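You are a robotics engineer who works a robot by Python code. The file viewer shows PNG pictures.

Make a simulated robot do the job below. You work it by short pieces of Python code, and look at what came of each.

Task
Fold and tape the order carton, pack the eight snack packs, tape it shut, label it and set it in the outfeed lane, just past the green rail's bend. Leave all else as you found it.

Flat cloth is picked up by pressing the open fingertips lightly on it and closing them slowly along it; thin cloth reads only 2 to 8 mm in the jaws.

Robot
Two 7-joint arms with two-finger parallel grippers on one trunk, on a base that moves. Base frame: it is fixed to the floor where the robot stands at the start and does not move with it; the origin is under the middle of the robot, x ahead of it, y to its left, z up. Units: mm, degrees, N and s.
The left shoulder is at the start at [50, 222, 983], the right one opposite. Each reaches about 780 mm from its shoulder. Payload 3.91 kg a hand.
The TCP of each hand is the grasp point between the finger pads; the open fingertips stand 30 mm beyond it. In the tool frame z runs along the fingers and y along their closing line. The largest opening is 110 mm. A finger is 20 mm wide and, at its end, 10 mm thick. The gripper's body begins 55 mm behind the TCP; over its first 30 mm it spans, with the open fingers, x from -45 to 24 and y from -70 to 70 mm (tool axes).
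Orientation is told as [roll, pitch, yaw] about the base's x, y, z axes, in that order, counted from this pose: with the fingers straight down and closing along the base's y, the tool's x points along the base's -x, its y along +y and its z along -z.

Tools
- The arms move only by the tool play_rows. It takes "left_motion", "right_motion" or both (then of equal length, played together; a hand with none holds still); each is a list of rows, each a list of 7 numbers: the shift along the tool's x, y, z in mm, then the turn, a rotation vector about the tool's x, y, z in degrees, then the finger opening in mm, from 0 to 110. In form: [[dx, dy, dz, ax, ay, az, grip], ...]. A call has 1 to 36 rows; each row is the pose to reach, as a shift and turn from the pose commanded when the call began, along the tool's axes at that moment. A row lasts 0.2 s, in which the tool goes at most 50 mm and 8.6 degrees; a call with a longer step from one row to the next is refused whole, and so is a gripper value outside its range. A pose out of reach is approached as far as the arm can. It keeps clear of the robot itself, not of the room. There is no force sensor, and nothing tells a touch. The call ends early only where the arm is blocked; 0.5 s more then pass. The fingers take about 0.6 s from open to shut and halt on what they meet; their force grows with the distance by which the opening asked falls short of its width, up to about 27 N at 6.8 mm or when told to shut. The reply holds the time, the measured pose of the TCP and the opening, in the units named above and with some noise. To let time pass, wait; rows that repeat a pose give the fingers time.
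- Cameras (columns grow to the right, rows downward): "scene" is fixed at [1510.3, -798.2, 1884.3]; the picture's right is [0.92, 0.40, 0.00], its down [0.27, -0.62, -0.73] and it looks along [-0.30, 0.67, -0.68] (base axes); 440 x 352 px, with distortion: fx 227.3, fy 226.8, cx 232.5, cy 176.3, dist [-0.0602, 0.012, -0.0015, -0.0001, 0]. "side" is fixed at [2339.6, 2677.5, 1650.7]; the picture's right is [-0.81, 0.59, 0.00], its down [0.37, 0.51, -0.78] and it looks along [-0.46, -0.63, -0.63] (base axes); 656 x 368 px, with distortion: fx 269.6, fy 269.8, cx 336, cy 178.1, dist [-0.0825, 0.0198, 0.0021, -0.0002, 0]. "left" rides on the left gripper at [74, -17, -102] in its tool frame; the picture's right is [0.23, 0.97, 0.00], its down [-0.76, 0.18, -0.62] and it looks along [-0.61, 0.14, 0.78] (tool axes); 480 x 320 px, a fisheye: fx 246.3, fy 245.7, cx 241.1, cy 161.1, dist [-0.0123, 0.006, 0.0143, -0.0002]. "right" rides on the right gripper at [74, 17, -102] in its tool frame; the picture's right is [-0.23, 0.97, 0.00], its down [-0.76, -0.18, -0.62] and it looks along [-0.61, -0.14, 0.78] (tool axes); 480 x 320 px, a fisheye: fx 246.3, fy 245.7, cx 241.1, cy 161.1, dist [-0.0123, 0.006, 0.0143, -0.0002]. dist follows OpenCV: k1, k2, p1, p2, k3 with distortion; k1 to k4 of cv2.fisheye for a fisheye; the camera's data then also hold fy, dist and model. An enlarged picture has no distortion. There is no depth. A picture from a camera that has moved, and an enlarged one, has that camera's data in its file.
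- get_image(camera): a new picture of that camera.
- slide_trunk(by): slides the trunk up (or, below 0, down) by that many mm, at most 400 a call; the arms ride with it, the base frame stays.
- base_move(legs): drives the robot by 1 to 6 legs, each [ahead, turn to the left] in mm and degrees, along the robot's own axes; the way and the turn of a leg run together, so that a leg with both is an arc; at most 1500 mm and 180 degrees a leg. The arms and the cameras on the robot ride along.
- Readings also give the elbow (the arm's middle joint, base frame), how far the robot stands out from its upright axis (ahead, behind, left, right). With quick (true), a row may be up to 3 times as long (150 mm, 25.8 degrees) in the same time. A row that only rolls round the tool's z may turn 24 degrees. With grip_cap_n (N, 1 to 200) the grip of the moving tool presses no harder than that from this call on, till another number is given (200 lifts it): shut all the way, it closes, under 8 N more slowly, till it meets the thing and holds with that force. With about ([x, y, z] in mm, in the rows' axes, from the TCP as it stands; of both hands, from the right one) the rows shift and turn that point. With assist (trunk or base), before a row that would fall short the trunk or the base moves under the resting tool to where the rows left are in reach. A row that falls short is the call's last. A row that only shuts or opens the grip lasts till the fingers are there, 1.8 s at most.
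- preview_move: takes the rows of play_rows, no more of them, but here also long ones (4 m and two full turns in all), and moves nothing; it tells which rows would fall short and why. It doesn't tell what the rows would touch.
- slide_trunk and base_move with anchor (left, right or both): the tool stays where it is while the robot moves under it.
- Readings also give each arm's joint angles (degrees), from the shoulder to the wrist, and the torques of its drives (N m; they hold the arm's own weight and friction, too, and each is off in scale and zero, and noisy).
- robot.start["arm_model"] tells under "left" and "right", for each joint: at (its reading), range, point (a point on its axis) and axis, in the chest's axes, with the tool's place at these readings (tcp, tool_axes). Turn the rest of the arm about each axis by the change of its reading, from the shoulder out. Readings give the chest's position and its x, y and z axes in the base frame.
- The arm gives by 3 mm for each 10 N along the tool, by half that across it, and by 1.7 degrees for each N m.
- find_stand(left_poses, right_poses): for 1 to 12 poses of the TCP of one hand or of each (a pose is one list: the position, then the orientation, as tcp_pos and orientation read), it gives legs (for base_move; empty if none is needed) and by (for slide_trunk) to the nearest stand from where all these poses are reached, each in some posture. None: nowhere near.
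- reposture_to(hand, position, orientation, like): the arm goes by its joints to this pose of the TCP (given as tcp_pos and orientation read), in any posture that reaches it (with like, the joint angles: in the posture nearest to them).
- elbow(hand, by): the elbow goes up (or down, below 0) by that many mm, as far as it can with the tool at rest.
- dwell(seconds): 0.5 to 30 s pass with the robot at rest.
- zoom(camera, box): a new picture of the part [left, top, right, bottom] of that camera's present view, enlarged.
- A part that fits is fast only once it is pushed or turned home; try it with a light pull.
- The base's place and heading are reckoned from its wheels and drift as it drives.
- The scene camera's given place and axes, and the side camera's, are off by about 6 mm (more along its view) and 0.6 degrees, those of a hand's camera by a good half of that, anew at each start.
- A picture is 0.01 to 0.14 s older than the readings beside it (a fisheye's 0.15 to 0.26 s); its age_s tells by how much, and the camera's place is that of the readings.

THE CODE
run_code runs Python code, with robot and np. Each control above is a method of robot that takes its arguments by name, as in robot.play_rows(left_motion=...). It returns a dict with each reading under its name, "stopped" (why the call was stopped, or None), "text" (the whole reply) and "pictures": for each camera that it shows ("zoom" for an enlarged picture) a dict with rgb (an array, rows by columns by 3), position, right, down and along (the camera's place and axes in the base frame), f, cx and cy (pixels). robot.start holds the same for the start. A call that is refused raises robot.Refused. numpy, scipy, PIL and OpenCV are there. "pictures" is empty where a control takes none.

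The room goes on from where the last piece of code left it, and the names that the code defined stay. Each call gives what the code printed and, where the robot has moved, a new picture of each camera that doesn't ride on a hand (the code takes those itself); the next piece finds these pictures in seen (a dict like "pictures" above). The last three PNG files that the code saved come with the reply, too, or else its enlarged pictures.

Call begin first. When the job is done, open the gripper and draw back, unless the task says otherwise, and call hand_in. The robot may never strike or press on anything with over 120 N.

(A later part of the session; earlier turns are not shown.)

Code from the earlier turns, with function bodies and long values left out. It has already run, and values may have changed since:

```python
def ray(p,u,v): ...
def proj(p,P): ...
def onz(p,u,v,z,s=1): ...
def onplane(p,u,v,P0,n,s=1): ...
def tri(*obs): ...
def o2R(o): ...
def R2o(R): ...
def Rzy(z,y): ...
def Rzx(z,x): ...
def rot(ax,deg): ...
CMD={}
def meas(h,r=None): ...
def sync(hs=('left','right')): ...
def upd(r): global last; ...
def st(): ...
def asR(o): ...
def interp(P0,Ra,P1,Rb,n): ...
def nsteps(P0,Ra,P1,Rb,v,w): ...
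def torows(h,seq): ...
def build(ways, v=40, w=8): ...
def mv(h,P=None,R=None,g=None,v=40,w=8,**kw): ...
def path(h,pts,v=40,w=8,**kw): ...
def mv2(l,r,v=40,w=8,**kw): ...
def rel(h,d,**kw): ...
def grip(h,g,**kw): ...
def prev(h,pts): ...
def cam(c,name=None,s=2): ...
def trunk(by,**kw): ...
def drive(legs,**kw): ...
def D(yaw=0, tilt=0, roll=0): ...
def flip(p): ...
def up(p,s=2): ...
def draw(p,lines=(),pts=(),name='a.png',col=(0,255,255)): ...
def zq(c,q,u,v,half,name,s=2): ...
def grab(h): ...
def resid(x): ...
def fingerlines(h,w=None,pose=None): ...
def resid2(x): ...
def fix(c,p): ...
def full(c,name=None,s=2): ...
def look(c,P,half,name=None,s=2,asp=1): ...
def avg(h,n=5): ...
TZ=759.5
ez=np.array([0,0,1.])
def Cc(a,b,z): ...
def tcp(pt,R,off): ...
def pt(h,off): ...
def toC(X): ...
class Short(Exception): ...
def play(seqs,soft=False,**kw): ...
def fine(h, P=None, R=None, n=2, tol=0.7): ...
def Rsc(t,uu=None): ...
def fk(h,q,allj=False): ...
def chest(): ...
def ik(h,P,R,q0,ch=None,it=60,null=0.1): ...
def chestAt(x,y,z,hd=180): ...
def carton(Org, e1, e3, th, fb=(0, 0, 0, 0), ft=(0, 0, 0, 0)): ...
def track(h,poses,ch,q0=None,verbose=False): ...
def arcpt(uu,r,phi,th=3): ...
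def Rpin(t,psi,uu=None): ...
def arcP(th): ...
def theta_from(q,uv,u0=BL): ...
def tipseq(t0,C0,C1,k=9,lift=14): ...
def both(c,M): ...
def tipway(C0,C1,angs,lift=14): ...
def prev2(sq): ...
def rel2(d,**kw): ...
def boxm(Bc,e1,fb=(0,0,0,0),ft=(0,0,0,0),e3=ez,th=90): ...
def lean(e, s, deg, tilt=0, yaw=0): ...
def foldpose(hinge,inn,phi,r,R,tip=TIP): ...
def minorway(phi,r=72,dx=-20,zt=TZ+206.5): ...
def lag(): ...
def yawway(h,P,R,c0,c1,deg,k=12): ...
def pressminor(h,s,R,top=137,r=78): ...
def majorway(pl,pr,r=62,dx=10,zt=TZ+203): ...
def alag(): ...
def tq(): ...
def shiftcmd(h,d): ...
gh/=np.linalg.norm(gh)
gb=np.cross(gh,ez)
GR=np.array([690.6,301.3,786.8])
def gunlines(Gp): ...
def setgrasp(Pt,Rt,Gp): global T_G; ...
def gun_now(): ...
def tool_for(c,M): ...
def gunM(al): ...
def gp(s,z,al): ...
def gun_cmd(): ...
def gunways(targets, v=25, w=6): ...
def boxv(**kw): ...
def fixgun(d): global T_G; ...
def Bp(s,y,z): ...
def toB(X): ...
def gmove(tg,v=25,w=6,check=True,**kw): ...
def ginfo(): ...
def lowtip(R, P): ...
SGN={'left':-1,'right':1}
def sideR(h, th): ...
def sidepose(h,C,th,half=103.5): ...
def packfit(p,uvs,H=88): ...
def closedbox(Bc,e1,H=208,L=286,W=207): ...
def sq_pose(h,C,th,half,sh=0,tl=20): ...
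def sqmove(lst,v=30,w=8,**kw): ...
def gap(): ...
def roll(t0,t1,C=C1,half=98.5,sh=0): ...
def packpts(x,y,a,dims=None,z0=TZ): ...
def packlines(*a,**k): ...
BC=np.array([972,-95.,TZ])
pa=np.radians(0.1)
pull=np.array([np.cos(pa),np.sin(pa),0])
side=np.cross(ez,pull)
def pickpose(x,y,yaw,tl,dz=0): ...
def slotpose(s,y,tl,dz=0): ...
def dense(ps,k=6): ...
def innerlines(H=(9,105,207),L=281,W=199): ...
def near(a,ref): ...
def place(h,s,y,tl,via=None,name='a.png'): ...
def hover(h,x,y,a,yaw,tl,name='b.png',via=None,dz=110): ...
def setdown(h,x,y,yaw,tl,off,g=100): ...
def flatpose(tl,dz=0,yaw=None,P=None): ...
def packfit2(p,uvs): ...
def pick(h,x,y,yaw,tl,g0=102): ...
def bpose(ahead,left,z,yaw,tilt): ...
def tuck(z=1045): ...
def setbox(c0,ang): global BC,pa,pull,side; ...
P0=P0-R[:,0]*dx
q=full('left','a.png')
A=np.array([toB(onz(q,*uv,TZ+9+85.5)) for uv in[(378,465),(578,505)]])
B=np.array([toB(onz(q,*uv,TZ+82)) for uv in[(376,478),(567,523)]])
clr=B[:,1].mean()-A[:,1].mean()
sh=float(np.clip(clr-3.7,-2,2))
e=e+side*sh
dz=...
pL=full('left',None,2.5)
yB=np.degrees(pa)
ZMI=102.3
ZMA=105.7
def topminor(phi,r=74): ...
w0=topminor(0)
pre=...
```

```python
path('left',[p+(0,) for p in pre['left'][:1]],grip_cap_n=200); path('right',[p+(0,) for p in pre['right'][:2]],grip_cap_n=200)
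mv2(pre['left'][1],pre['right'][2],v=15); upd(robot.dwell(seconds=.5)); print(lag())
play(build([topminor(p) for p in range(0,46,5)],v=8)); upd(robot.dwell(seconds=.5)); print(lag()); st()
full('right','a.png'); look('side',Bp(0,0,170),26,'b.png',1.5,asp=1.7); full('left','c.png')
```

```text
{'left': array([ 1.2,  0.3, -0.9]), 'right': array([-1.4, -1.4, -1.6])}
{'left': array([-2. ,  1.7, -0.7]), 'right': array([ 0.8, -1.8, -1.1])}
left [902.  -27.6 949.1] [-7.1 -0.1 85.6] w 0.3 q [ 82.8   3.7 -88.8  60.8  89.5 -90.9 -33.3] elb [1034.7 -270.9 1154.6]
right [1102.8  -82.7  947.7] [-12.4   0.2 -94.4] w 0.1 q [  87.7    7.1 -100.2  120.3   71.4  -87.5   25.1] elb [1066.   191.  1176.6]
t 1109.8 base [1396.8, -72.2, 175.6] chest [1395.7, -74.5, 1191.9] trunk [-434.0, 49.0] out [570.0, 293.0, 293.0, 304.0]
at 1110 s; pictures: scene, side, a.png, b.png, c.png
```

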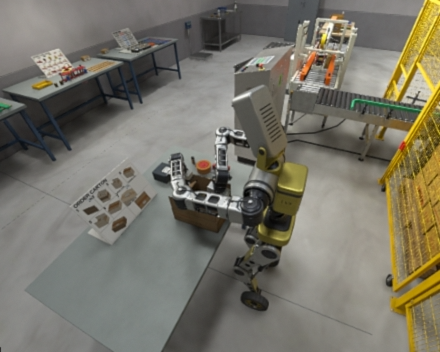

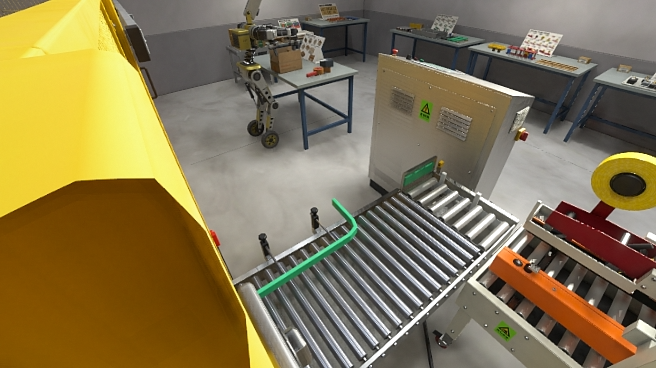

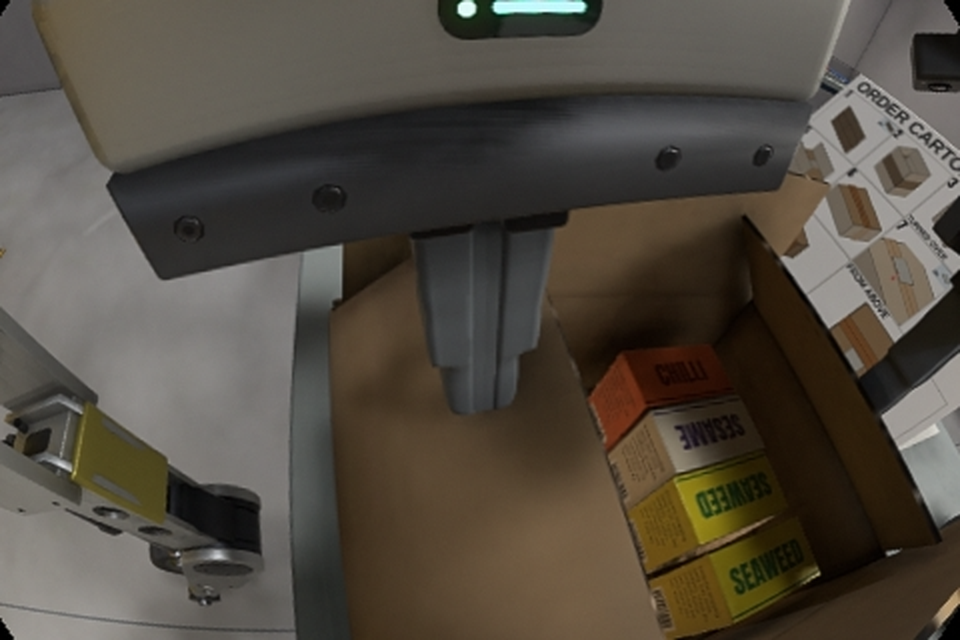

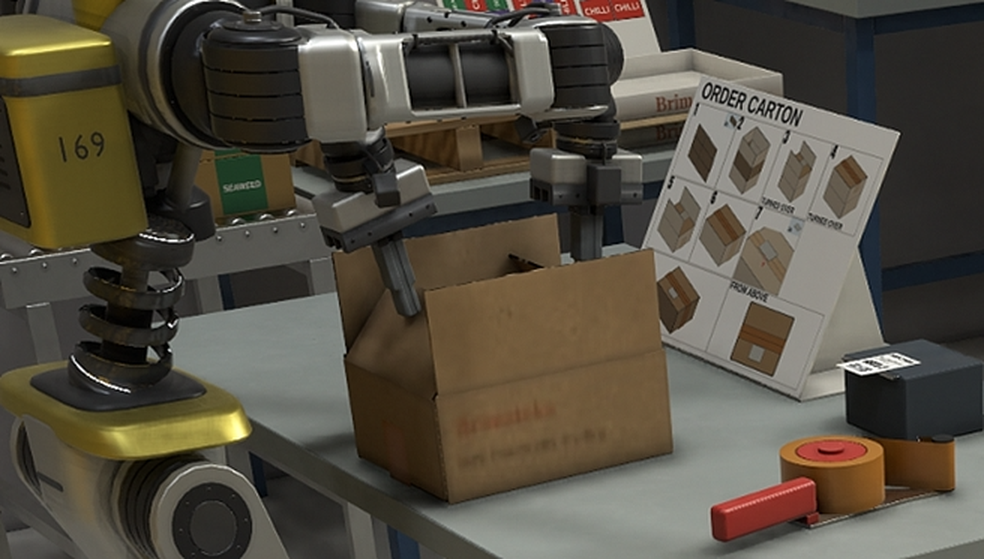

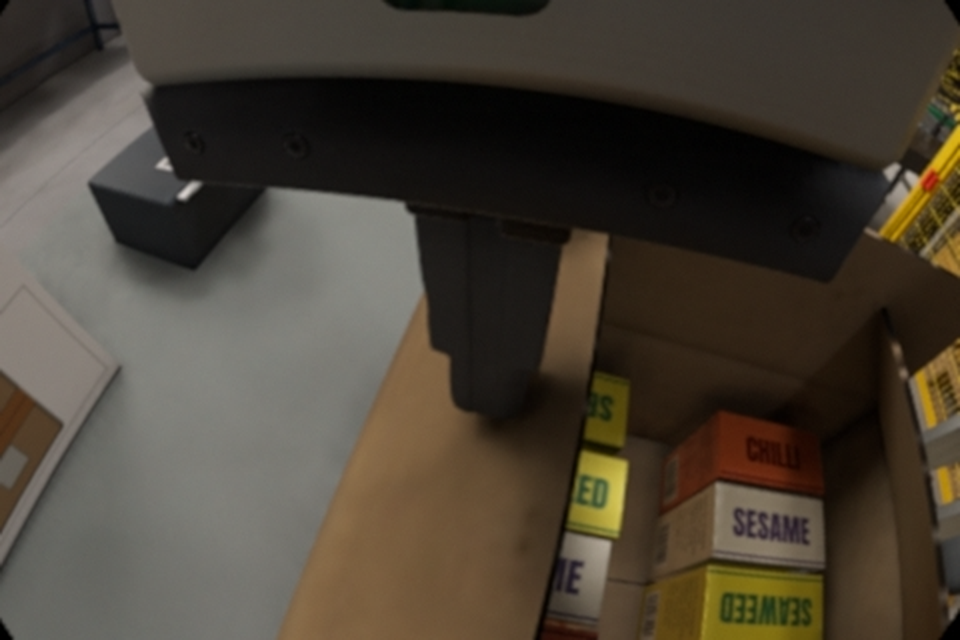

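```python
play(build([topminor(p) for p in range(50,91,5)],v=8)); print(90,lag())
for p in (95,99,102):
    play(build([topminor(p)],v=4)); upd(robot.dwell(seconds=.5)); l=lag(); print(p,l)
    if max(l['left'][2],l['right'][2])>3.5: break
full('right','a.png')
play(build([topminor(p) for p in (90,80,70,58)],v=8)); rel2(np.array([0,0,85.]),v=20)
RML=lean(side,-1,35,0,yB); RMR=lean(side,1,35,0,yB)
def topmajor(h,phi,r=66,s=0):
    R=RML if h=='left' else RMR; sg=SGN[h]
    return (foldpose(Bp(s,102*sg,ZMA),-sg*side,phi,r,R),R,0)
mv('left',topmajor('left',0)[0]-side*45+[0,0,110],RML,0)
RHo=D(yB+90,0)
mv('right',Bp(0,55,240),RHo,110); upd(robot.dwell(seconds=.7)); st()
pR=full('right'); pL=full('left','c.png')
def minorlines(ph):
    L=[]
    for s in(-1,1):
        d=np.sin(np.radians(ph))*100; z=ZMI+np.cos(np.radians(ph))*100
        L.append([Bp(s*142,-98,ZMI),Bp(s*(142-d),-98,z),Bp(s*(142-d),98,z),Bp(s*142,98,ZMI)])
    return L
draw(pR,minorlines(67),name='b.png')
```

```text
90 {'left': array([-0.3,  0.4,  3.1]), 'right': array([ 0.9, -0.5,  0.9])}
95 {'left': array([-1.1,  0.7,  1.4]), 'right': array([-0. , -0.4,  2.1])}
99 {'left': array([-0.6,  1.4,  1.2]), 'right': array([ 0.5, -0.7,  1.6])}
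102 {'left': array([-0.1,  0.6,  0.7]), 'right': array([0.4, 0.1, 2.9])}
left [ 989.9 -230.3 1066.9] [-35.1   0.2 175.5] w 0.3 q [ 76.9  66.  -69.5 113.9 112.9 -74.4  45.3] elb [1177.1 -544.3 1172.5]
right [1005.6   -0.4 1000.9] [  0.2  -0.2 -94.4] w 110.1 q [ 89.1  24.1 -90.2 105.1  89.3 -89.5  -8.9] elb [1090.   273.  1193.3]
t 1123.8 base [1396.8, -72.2, 175.6] chest [1395.8, -74.8, 1195.6] trunk [-438.0, 44.0] out [464.0, 293.0, 554.0, 378.0]
at 1124 s; pictures: scene, side, a.png, c.png, b.png
```

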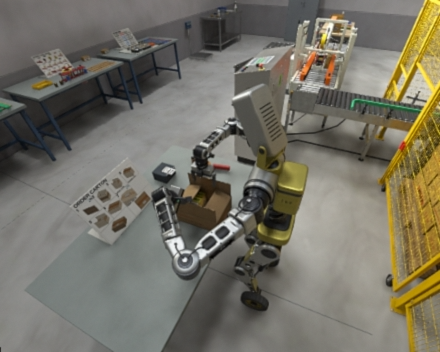

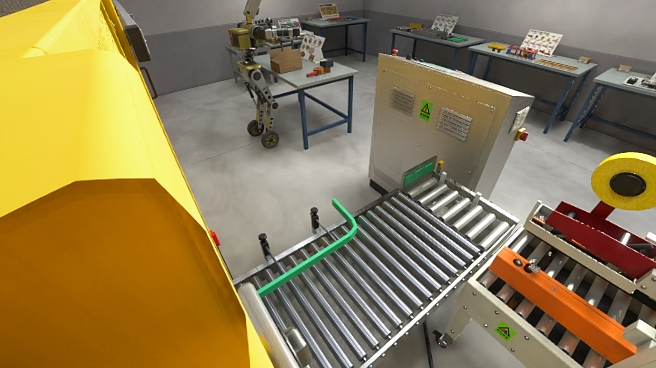

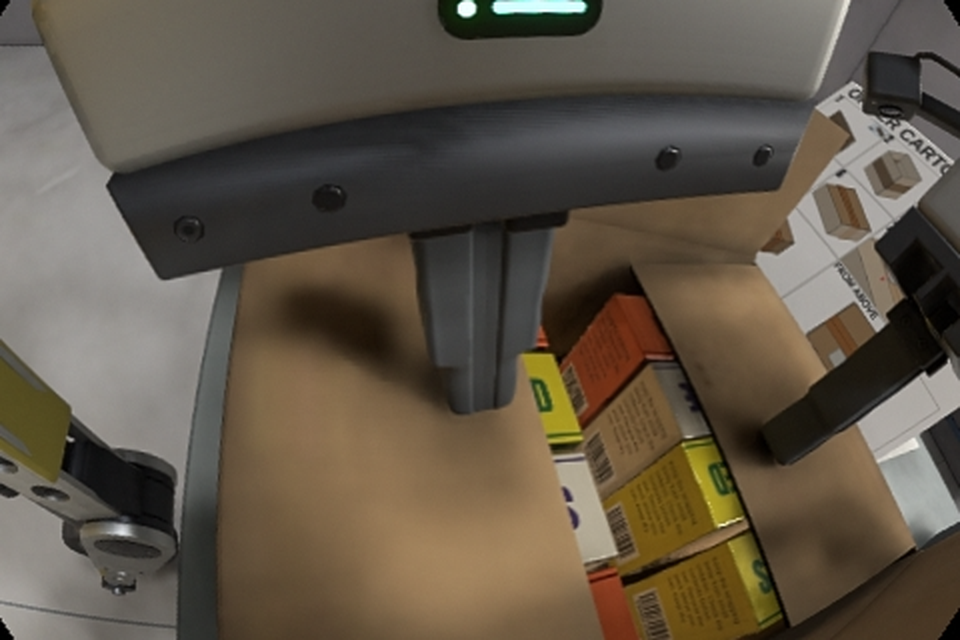

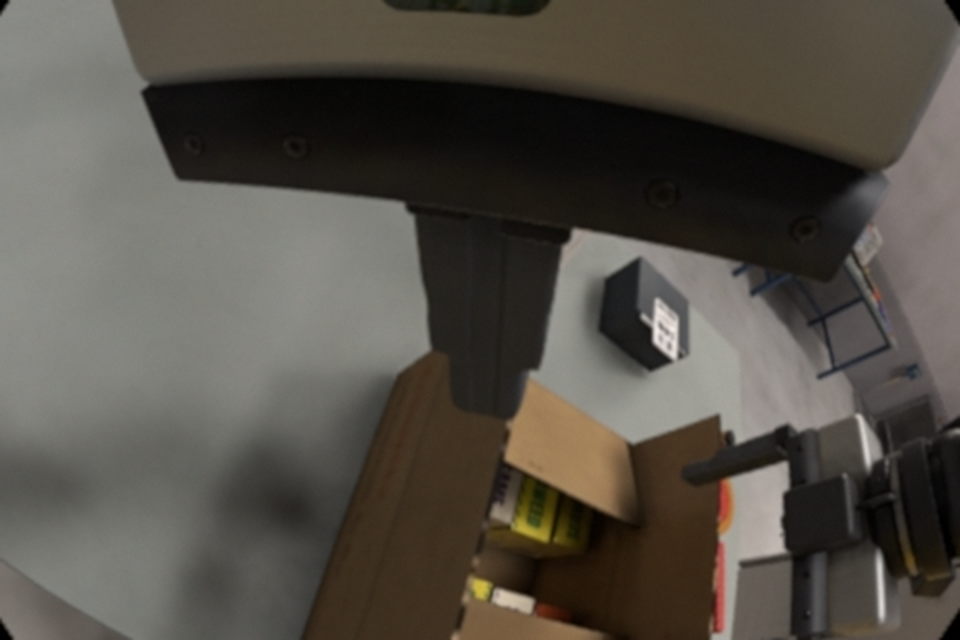

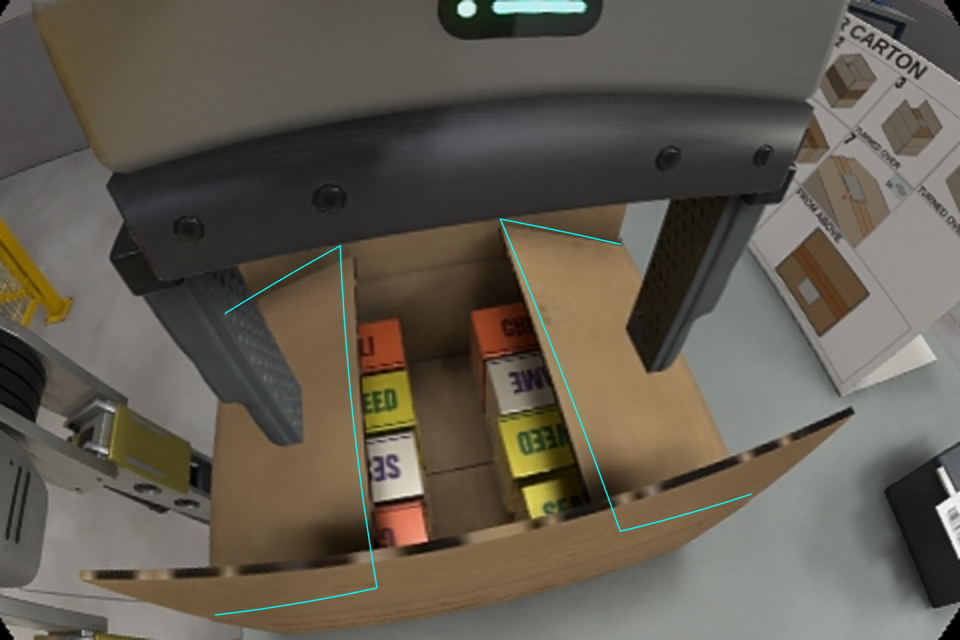

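```python
mv('right',Bp(-1,55,175),v=15); mv('right',Bp(-1,55,127),v=6); upd(robot.dwell(seconds=.5)); print(lag(),toB(pt('right',[0,0,30])))
mv('left',topmajor('left',0)[0]-side*14,v=20); upd(robot.dwell(seconds=.5)); print(lag())
for p in (0,10,20,30,40,50,60):
    mv('left',*topmajor('left',p),v=6); l=lag(); print(p,l,alag()['left'])
    if np.linalg.norm(l['left'])>7: break
full('right','a.png'); full('left','c.png'); look('scene',Bp(0,0,150),40,'b.png',2,asp=1.25)
```

```text
{'left': array([ 1.7, -0.9,  1.1]), 'right': array([-0.4, -1.3,  1.4])} [-1.3 53.5 98.4]
{'left': array([ 0.2,  0.4, -1.7]), 'right': array([-0.4, -1.2,  1.2])}
0 {'left': array([ 0.6,  0.2, -2.1]), 'right': array([ 0. , -2.1,  0.6])} [ 0.1 -0.2 -0. ]
10 {'left': array([ 1.3, -0.7, -1.2]), 'right': array([ 0.1, -0.5,  0.2])} [-0.2 -0.3  0.1]
20 {'left': array([ 0.6, -1.9,  0.1]), 'right': array([ 1.1,  0.5, -0.1])} [-0.3 -0.2  0.1]
30 {'left': array([-0.1, -3.4,  1.2]), 'right': array([ 1.2,  0.5, -0.1])} [-0.3 -0.2 -0. ]
40 {'left': array([ 0.4, -1.3, -0. ]), 'right': array([ 1.3,  0.2, -0.2])} [-0.  -0.3 -0. ]
50 {'left': array([ 0.4, -0.3,  0.4]), 'right': array([ 1.3,  0.1, -0.2])} [-0.  -0.2 -0.1]
60 {'left': array([-0.4, -1.8,  0.6]), 'right': array([ 1.3,  0.1, -0.2])} [-0.  -0.2 -0.1]
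at 1136 s; pictures: scene, side, a.png, c.png, b.png
```

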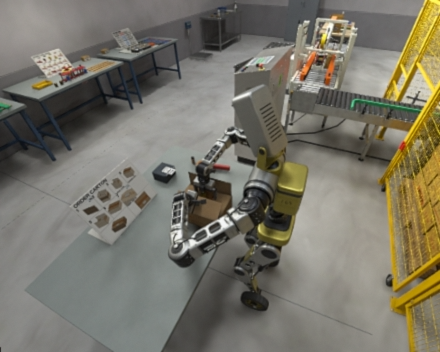

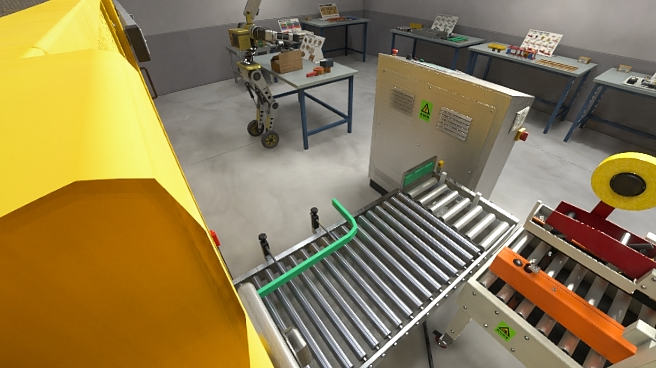

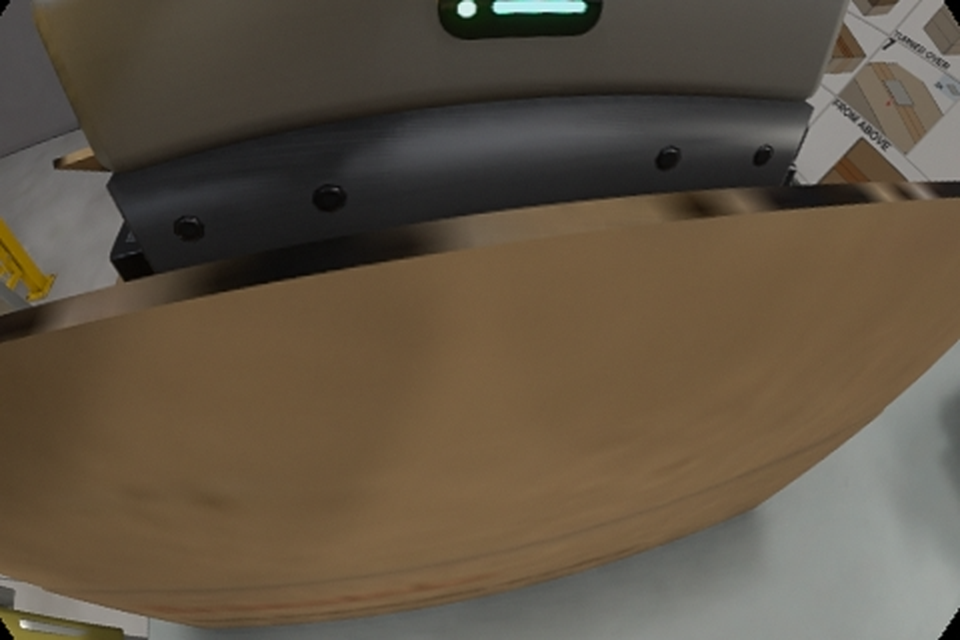

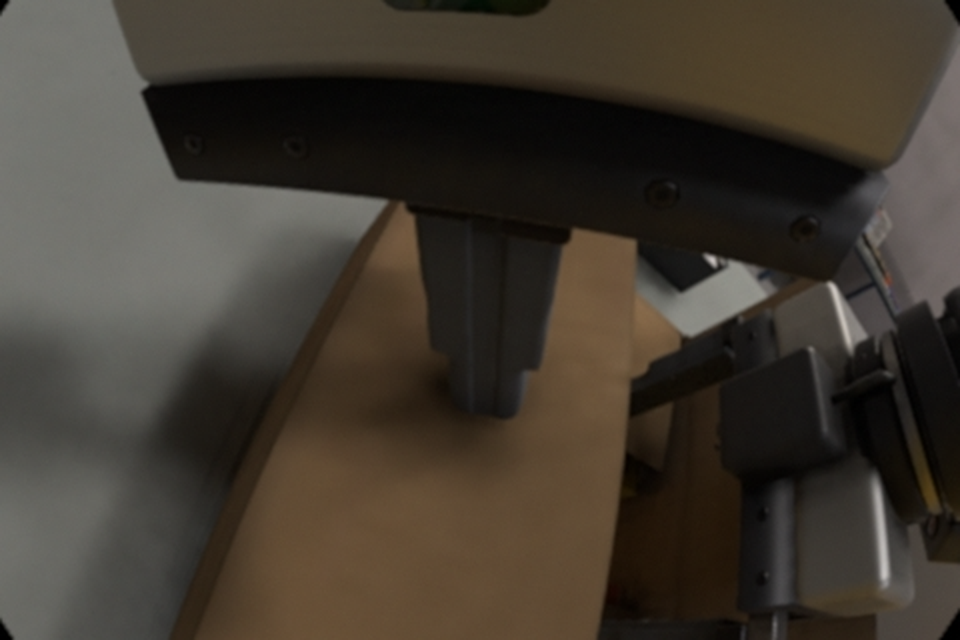

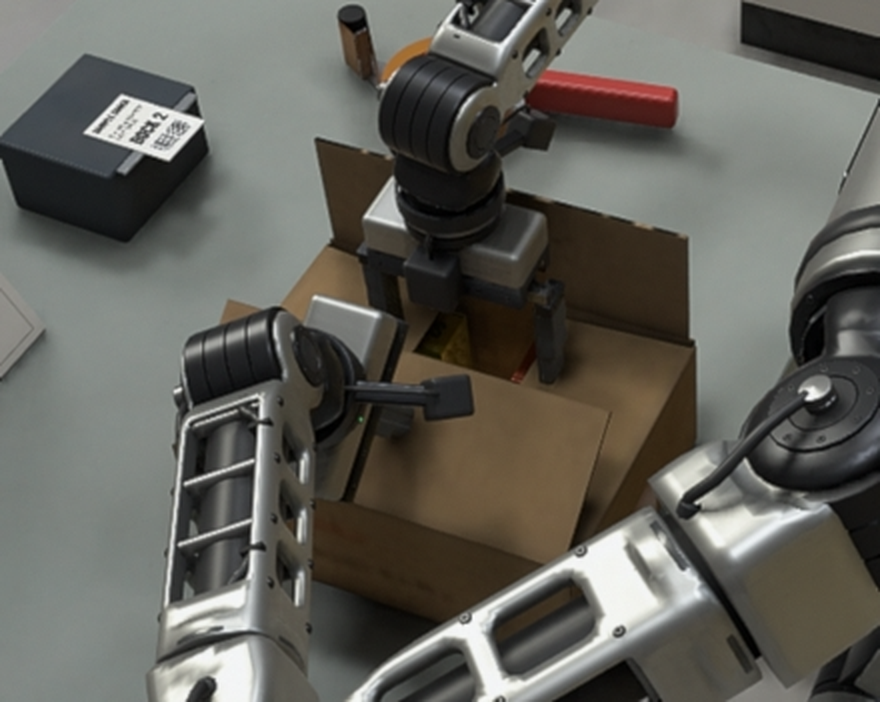

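```python
for p in (70,80,87,92,95):
    mv('left',*topmajor('left',p),v=6); l=lag(); print(p,l['left'],round(toB(pt('left',[0,0,30]))[2],1))
    if l['left'][2]>4: break
mv('right',Bp(-1,55,160),v=8); mv('right',Bp(-1,62,270),v=25); full('right','a.png')
mv('right',Bp(0,130,280),D(yB+45,0),0)
mv('right',topmajor('right',0)[0]+side*35+[0,0,90],RMR,0)
mv('right',topmajor('right',0)[0]+side*14,v=20); upd(robot.dwell(seconds=.5)); print(lag())
full('left','c.png'); look('side',Bp(0,0,150),24,'b.png',1.5,asp=1.7)
```

```text
70 [ 1.2 -0.1  2.5] 135.0
80 [ 0.3 -2.1  2. ] 125.4
87 [ 0.5 -1.6  2.5] 119.2
92 [ 0.4 -1.   2.6] 114.4
note: left off by [ 1.2 -2.4  6. ]
95 [ 1.2 -2.4  6. ] 114.8
{'left': array([-0.4,  0.3,  5.2]), 'right': array([ 1.1, -2.6, -0.7])}
at 1149 s; pictures: scene, side, a.png, c.png, b.png
```

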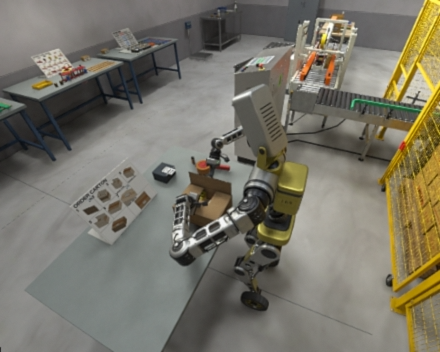

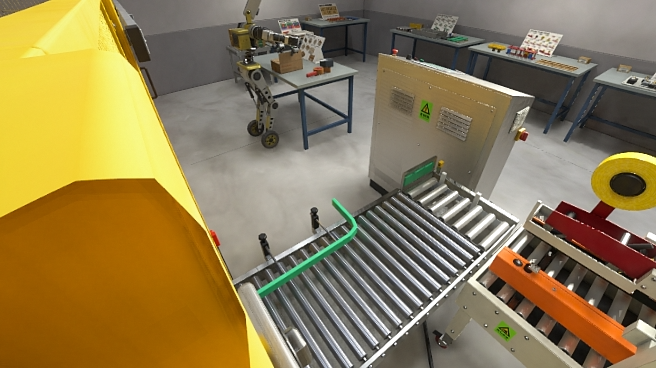

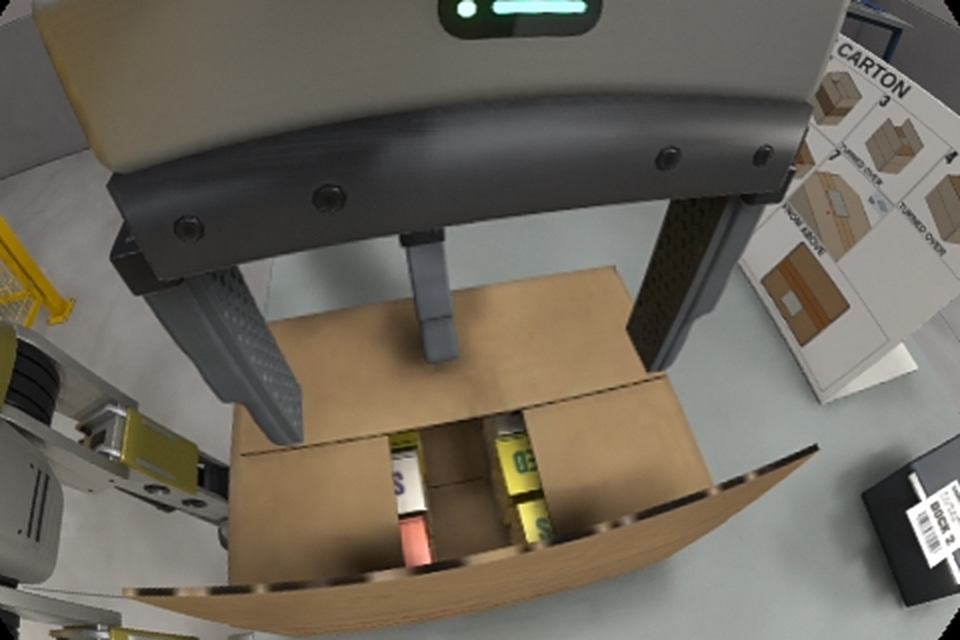

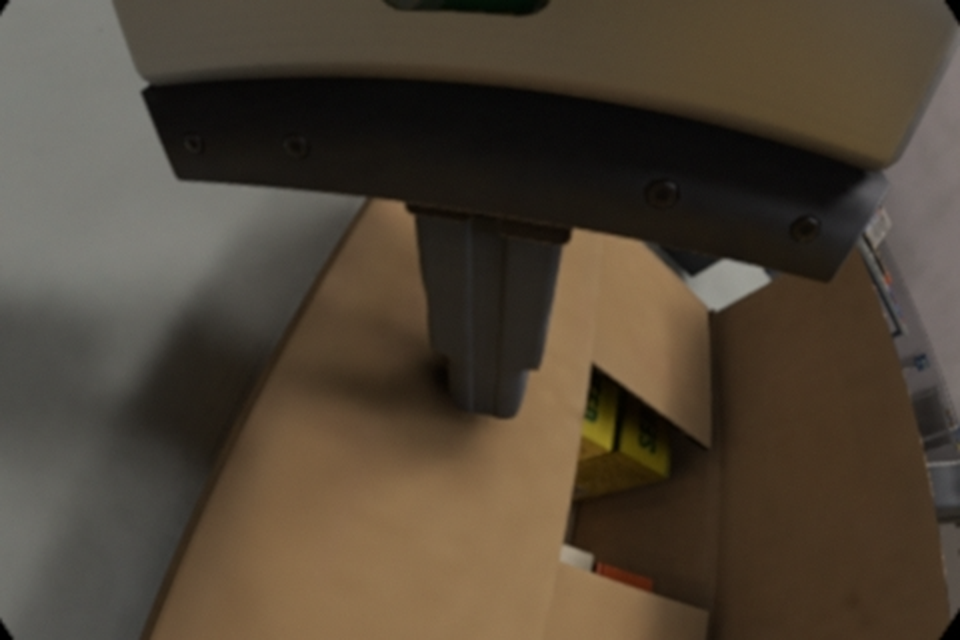

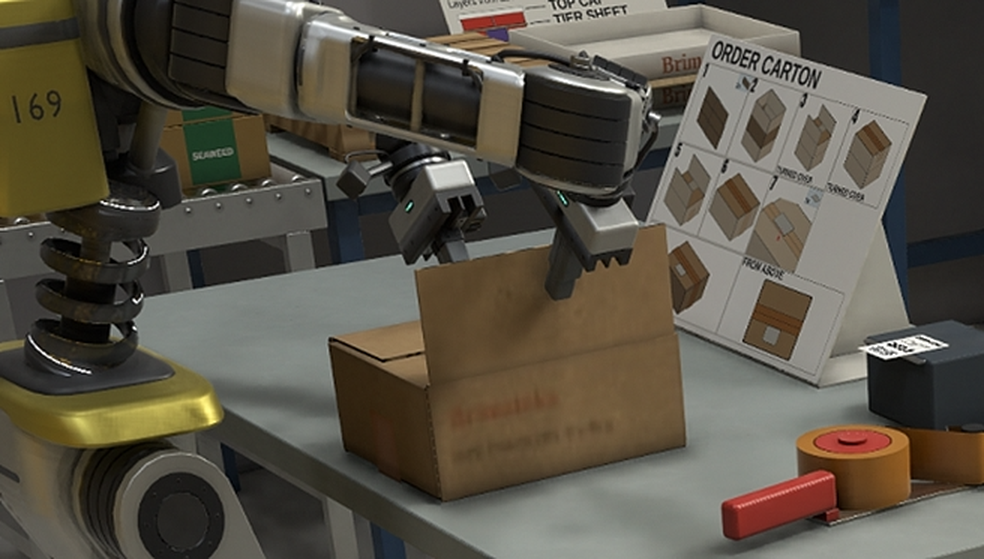

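```python
for p in (0,10,20,30,40,50,60,70,80,87,92,95):
    mv('right',*topmajor('right',p),v=6); l=lag(); print(p,l,round(toB(pt('right',[0,0,30]))[2],1))
    if np.linalg.norm(l['right'])>(7 if p<85 else 5): break
upd(robot.dwell(seconds=3))
pR=full('right','a.png'); pL=full('left','c.png'); look('side',Bp(0,0,120),24,'b.png',1.5,asp=1.7); st()
```

```text
0 {'left': array([-0.4,  0.4,  5.2]), 'right': array([ 1.3, -0.2, -2.1])} 169.6
10 {'left': array([-0.5,  0.4,  5.2]), 'right': array([ 0.3,  3. , -1.5])} 170.6
note: right off by [ 1.2  4.9 -1.6]
20 {'left': array([-0.4,  0.4,  5.7]), 'right': array([ 1.2,  4.9, -1.6])} 168.7
note: right off by [ 0.5  4.1 -1.9]
30 {'left': array([-0.1,  0.1,  5.3]), 'right': array([ 0.5,  4.1, -1.9])} 163.9
40 {'left': array([-0.1,  0.1,  5.3]), 'right': array([-0.7,  2.3, -1.2])} 157.7
50 {'left': array([-0.1,  0.2,  5.2]), 'right': array([-0.5,  3.7, -0.2])} 149.7
60 {'left': array([0. , 0.2, 5.3]), 'right': array([-0.4,  3.1,  1.2])} 141.8
70 {'left': array([-0.1,  0.2,  5.2]), 'right': array([1. , 3.3, 1.6])} 134.0
80 {'left': array([0. , 0.2, 5.3]), 'right': array([0.4, 2. , 1.5])} 124.9
87 {'left': array([0. , 0.2, 5.3]), 'right': array([-0.2,  1.5,  1. ])} 117.7
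92 {'left': array([0. , 0.2, 5.3]), 'right': array([-1.8,  1.9,  1.9])} 113.7
note: right off by [-0.8  0.9  5.5]
95 {'left': array([0. , 0.3, 5.3]), 'right': array([-0.8,  0.9,  5.5])} 114.3
left [ 997.9 -107.3  898.2] [-35.3  -0.3 175.5] w 0.3 q [ 62.4  44.6 -83.8 107.7  86.3 -52.6  55.5] elb [1115.  -470.4 1095. ]
right [1005.4   -1.6  898.4] [ 35.1  -0.5 175.4] w 0.0 q [ 67.9  42.1 -90.8 107.5  86.  -48.4  60. ] elb [1159.2  349.2 1110.2]
t 1161.7 base [1396.8, -72.2, 175.6] chest [1397.0, -74.2, 1196.9] trunk [-438.0, 44.0] out [443.0, 293.0, 480.0, 466.0]
at 1162 s; pictures: scene, side, a.png, c.png, b.png
```

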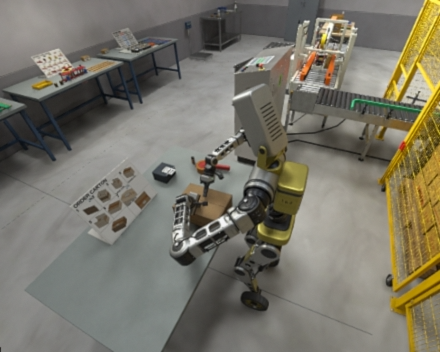

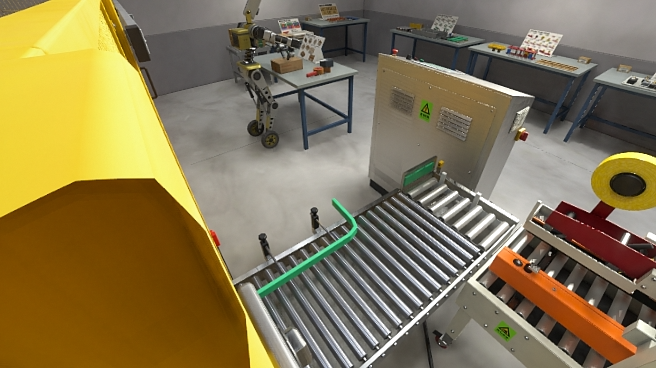

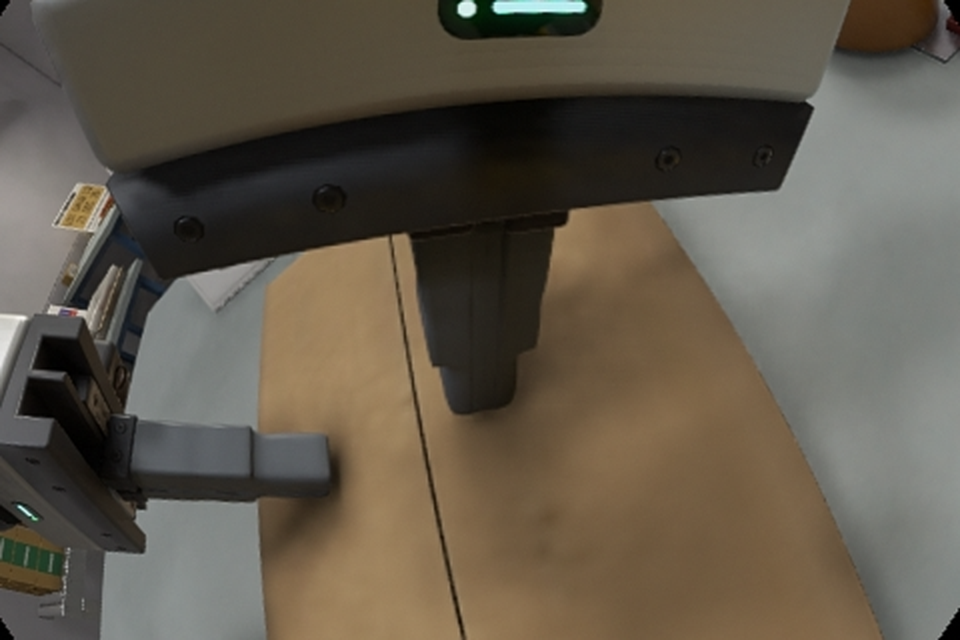

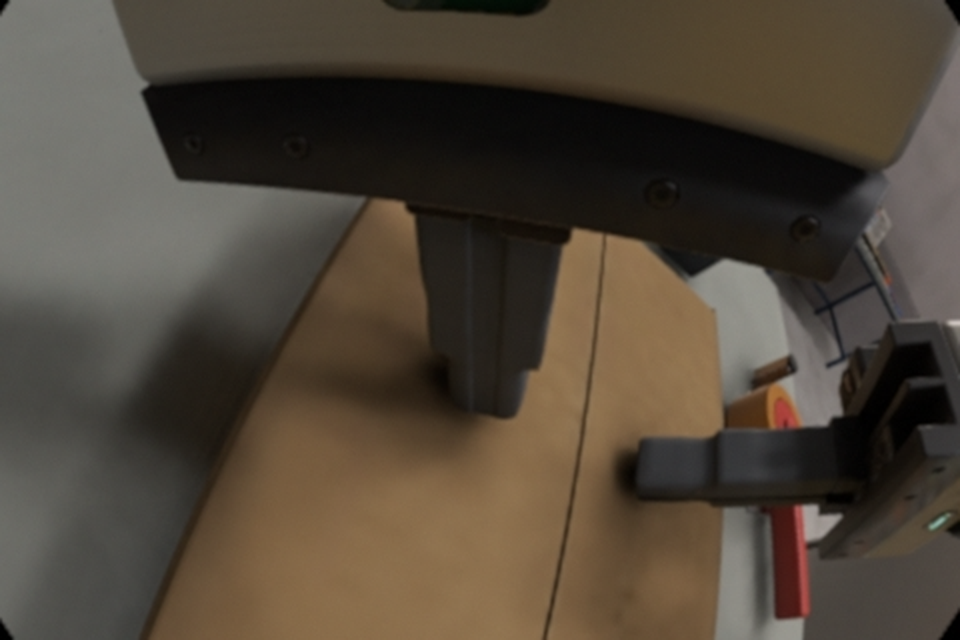

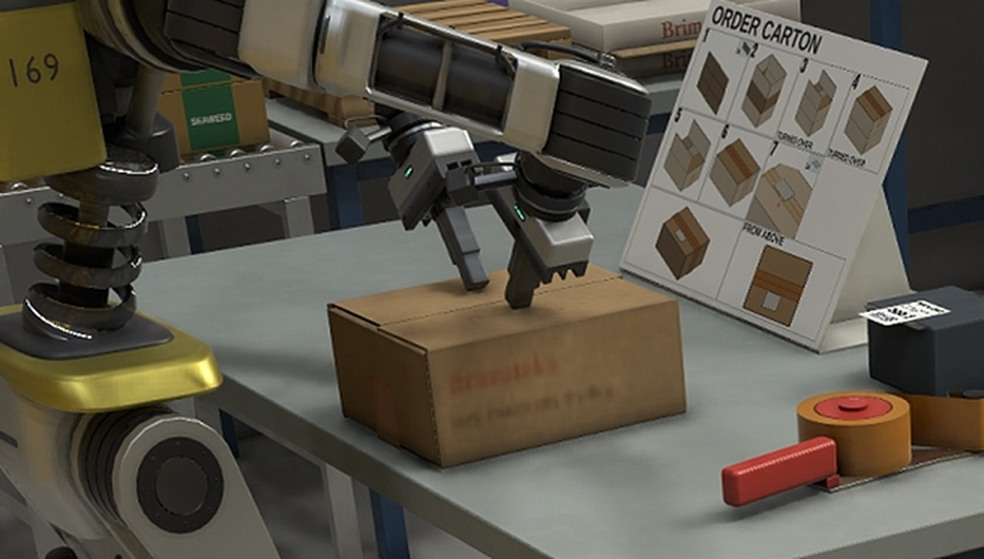

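```python
print('seam',[toB(onz(pR,*uv,TZ+108)) for uv in[(391,235),(464,639)]],[toB(onz(pL,*uv,TZ+108)) for uv in[(605,235),(547,639)]])
play(build([{h:topmajor(h,p) for h in('left','right')} for p in (88,80,70,58)],v=8))
mv2(*[(CMD[h][0]+SGN[h]*side*30+[0,0,70],) for h in('left','right')],v=20)
mv2((Bp(40,-130,300),D(yB-20,3),110),(Bp(40,130,300),D(yB+20,3),110)); upd(robot.dwell(seconds=.7))
def toplines(ph=70):
    L=[[Bp(a,b,0) for a,b in((143.5,103.5),(143.5,-103.5),(-143.5,-103.5),(-143.5,103.5),(143.5,103.5))]]
    L+=[[Bp(a,b,104) for a,b in((143.5,103.5),(143.5,-103.5),(-143.5,-103.5),(-143.5,103.5),(143.5,103.5))]]
    d=100*np.sin(np.radians(ph)); z=107+100*np.cos(np.radians(ph))
    for s in(-1,1): L.append([Bp(140,s*102,107),Bp(140,s*(102-d),z),Bp(-140,s*(102-d),z),Bp(-140,s*102,107)])
    return L
pL=full('left',None,2.5); pR=full('right',None,2.5); draw(pL,toplines(),name='a.png'); draw(pR,toplines(),name='b.png'); st()
```

```text
seam [array([-95.4,  11.2, 108. ]), array([ 70.7,   8.5, 108. ])] [array([-114.9,   11.9,  108. ]), array([ 64.5,  10. , 108. ])]
left [1033.1 -188.7 1059.4] [  0.   -3.  155.8] w 109.7 q [ 90.   45.1 -79.6 124.3  93.3 -97.1  59.3] elb [1092.7 -473.3 1203.3]
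right [1051.    70.4 1058.1] [  -0.1   -3.2 -164.5] w 109.9 q [ 97.   41.5 -87.4 123.3  95.4 -91.7  62.3] elb [1140.2  349.4 1227.8]
t 1167.3 base [1396.8, -72.2, 175.6] chest [1395.4, -74.5, 1199.7] trunk [-438.0, 44.0] out [399.0, 293.0, 482.0, 463.0]
at 1167 s; pictures: scene, side, a.png, b.png
```

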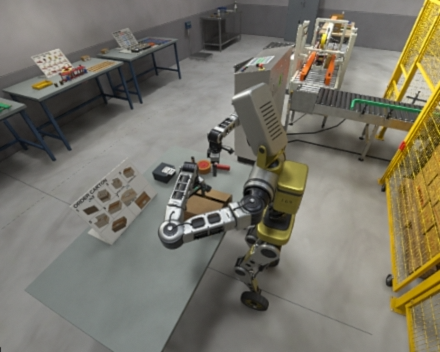

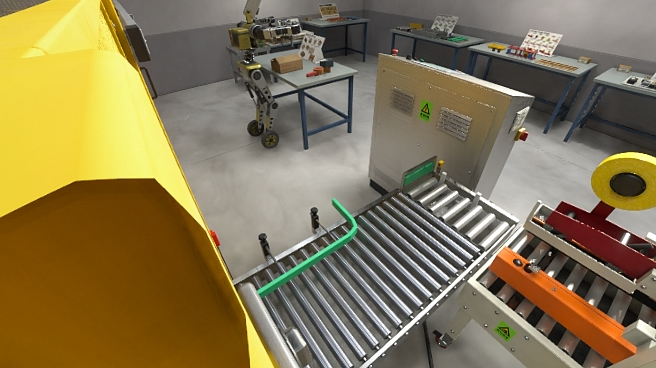

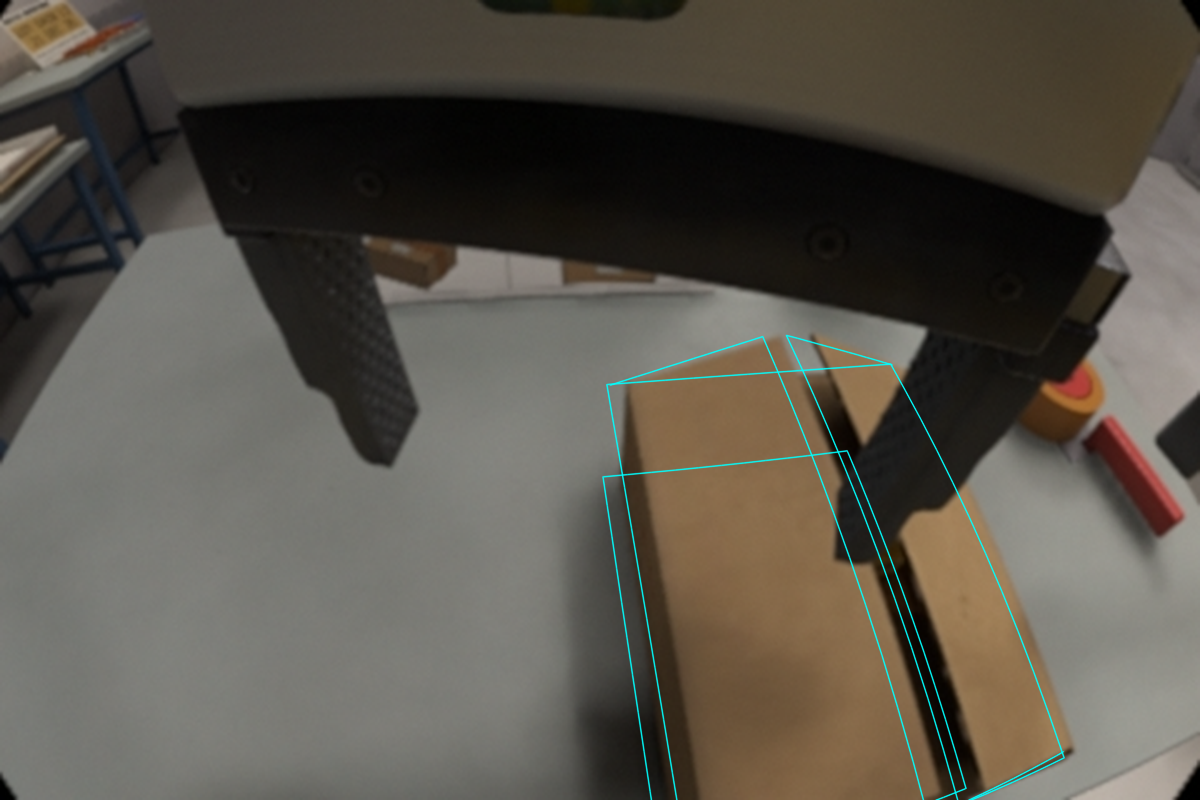

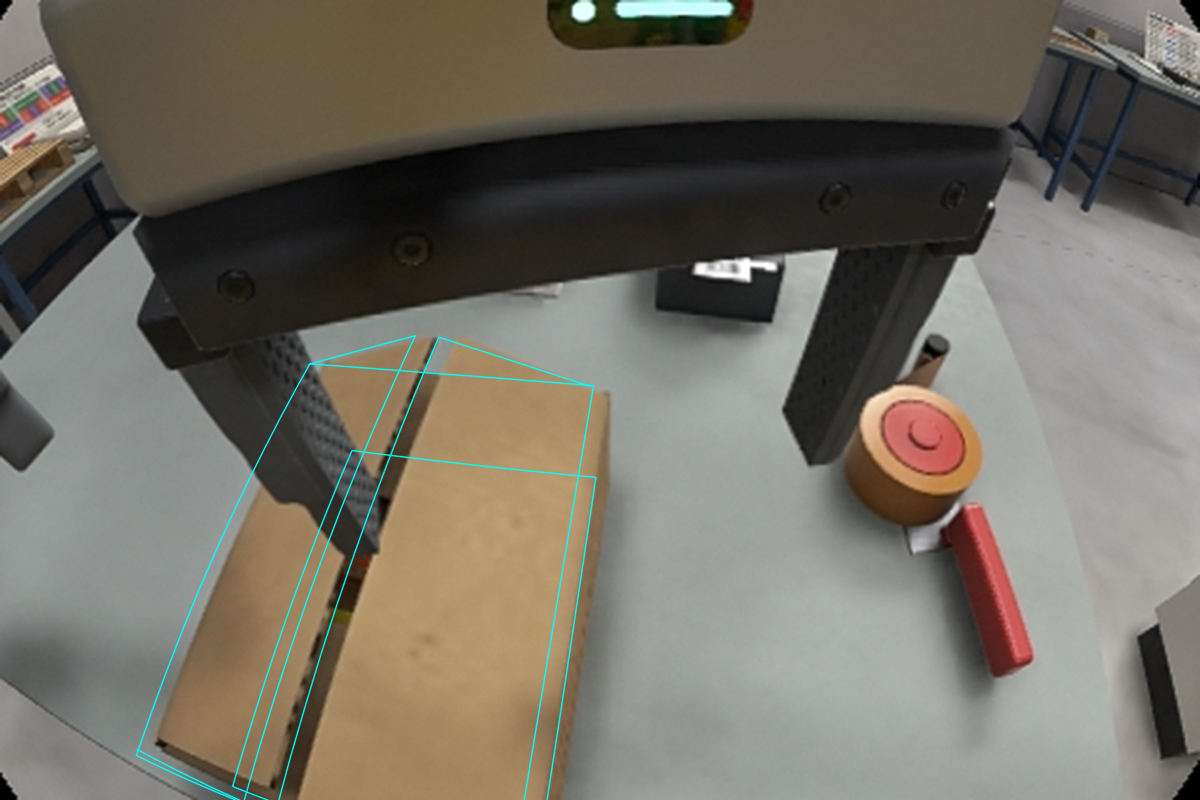

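```python
z=TZ+105
FL=onz(pL,629,384,z); NR=onz(pL,1072,748,z); FR=onz(pR,608,392,z); NL=onz(pR,160,742,z)
print([toB(v) for v in(FL,FR,NR,NL)])
ctr=(FL+NL+FR+NR)/4; e=(NL-FL)+(NR-FR); w=(NR-NL)+(FR-FL); print(ctr,toB(ctr),np.degrees(np.arctan2(e[1],e[0])),np.degrees(np.arctan2(w[1],w[0]))-90)
setbox(Bp(toB(ctr)[0],10.3,0),np.degrees(pa)-0.75); yB=np.degrees(pa); print(BC,yB)
hub=onz(pR,925,432,TZ+58); rol=onz(pR,936,343,TZ+53); hend=onz(pR,1013,662,TZ+43); hfront=onz(pR,971,506,TZ+43)
print(hub,rol,hend,hfront)
g_=hend-hfront; g_/=np.linalg.norm(g_); gb_=np.cross(g_,ez); print(np.degrees(np.arctan2(g_[1],g_[0])))
GR1=hub-104.5*g_-58.6*gb_; GR1[2]=786.8; print(GR1)
def setgun(GR_,ang):
    global gh,gb,GR,GUN1,RG1,PG1
    gh=np.array([np.cos(np.radians(ang)),np.sin(np.radians(ang)),0]); gb=np.cross(gh,ez); GR=np.array([GR_[0],GR_[1],786.8])
    GUN1=(GR.copy(),np.stack([gh,gb,ez],1)); RG1=D(ang,35); PG1=GR+195*gh+32*gb+6*ez
setgun(GR1,np.degrees(np.arctan2(g_[1],g_[0])))
mv('right',PG1-RG1[:,2]*75+[0,0,25],RG1,60); upd(robot.dwell(seconds=.7)); st()
q=look('right',PG1-gh*40,110); draw(q,gunlines(GUN1),[PG1],name='a.png')
```

```text
[array([-141.2,  -89.4,  105. ]), array([-137.7,  113.7,  105. ]), array([140.8, 110.5, 105. ]), array([130.9, -89.7, 105. ])]
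[1001.1  -43.6  864.5] [ -1.8  11.3 105. ] -4.816037865772497 -6.346784149157244
[1001.   -44.6  759.5] -5.209946282082875
[864.2 310.  817.5] [757.6 361.3 812.5] [1045.5  338.9  802.5] [922.5 340.1 802.5]
-0.5555866384869339
[760.3 369.6 786.8]
left [1033.1 -188.7 1059.4] [  0.   -3.  155.8] w 109.7 q [ 90.   45.1 -79.6 124.3  93.3 -97.1  59.3] elb [1092.7 -473.3 1203.3]
right [998.2 335.1 878.4] [  0.2 -35.2 179.5] w 60.5 q [ 66.7  82.8 -99.2 113.5  41.6 -35.1  53.2] elb [1332.9  449.3 1175.3]
t 1171.0 base [1396.8, -72.2, 175.6] chest [1395.4, -74.5, 1199.7] trunk [-438.0, 44.0] out [454.0, 293.0, 482.0, 576.0]
at 1171 s; pictures: scene, side, a.png
```

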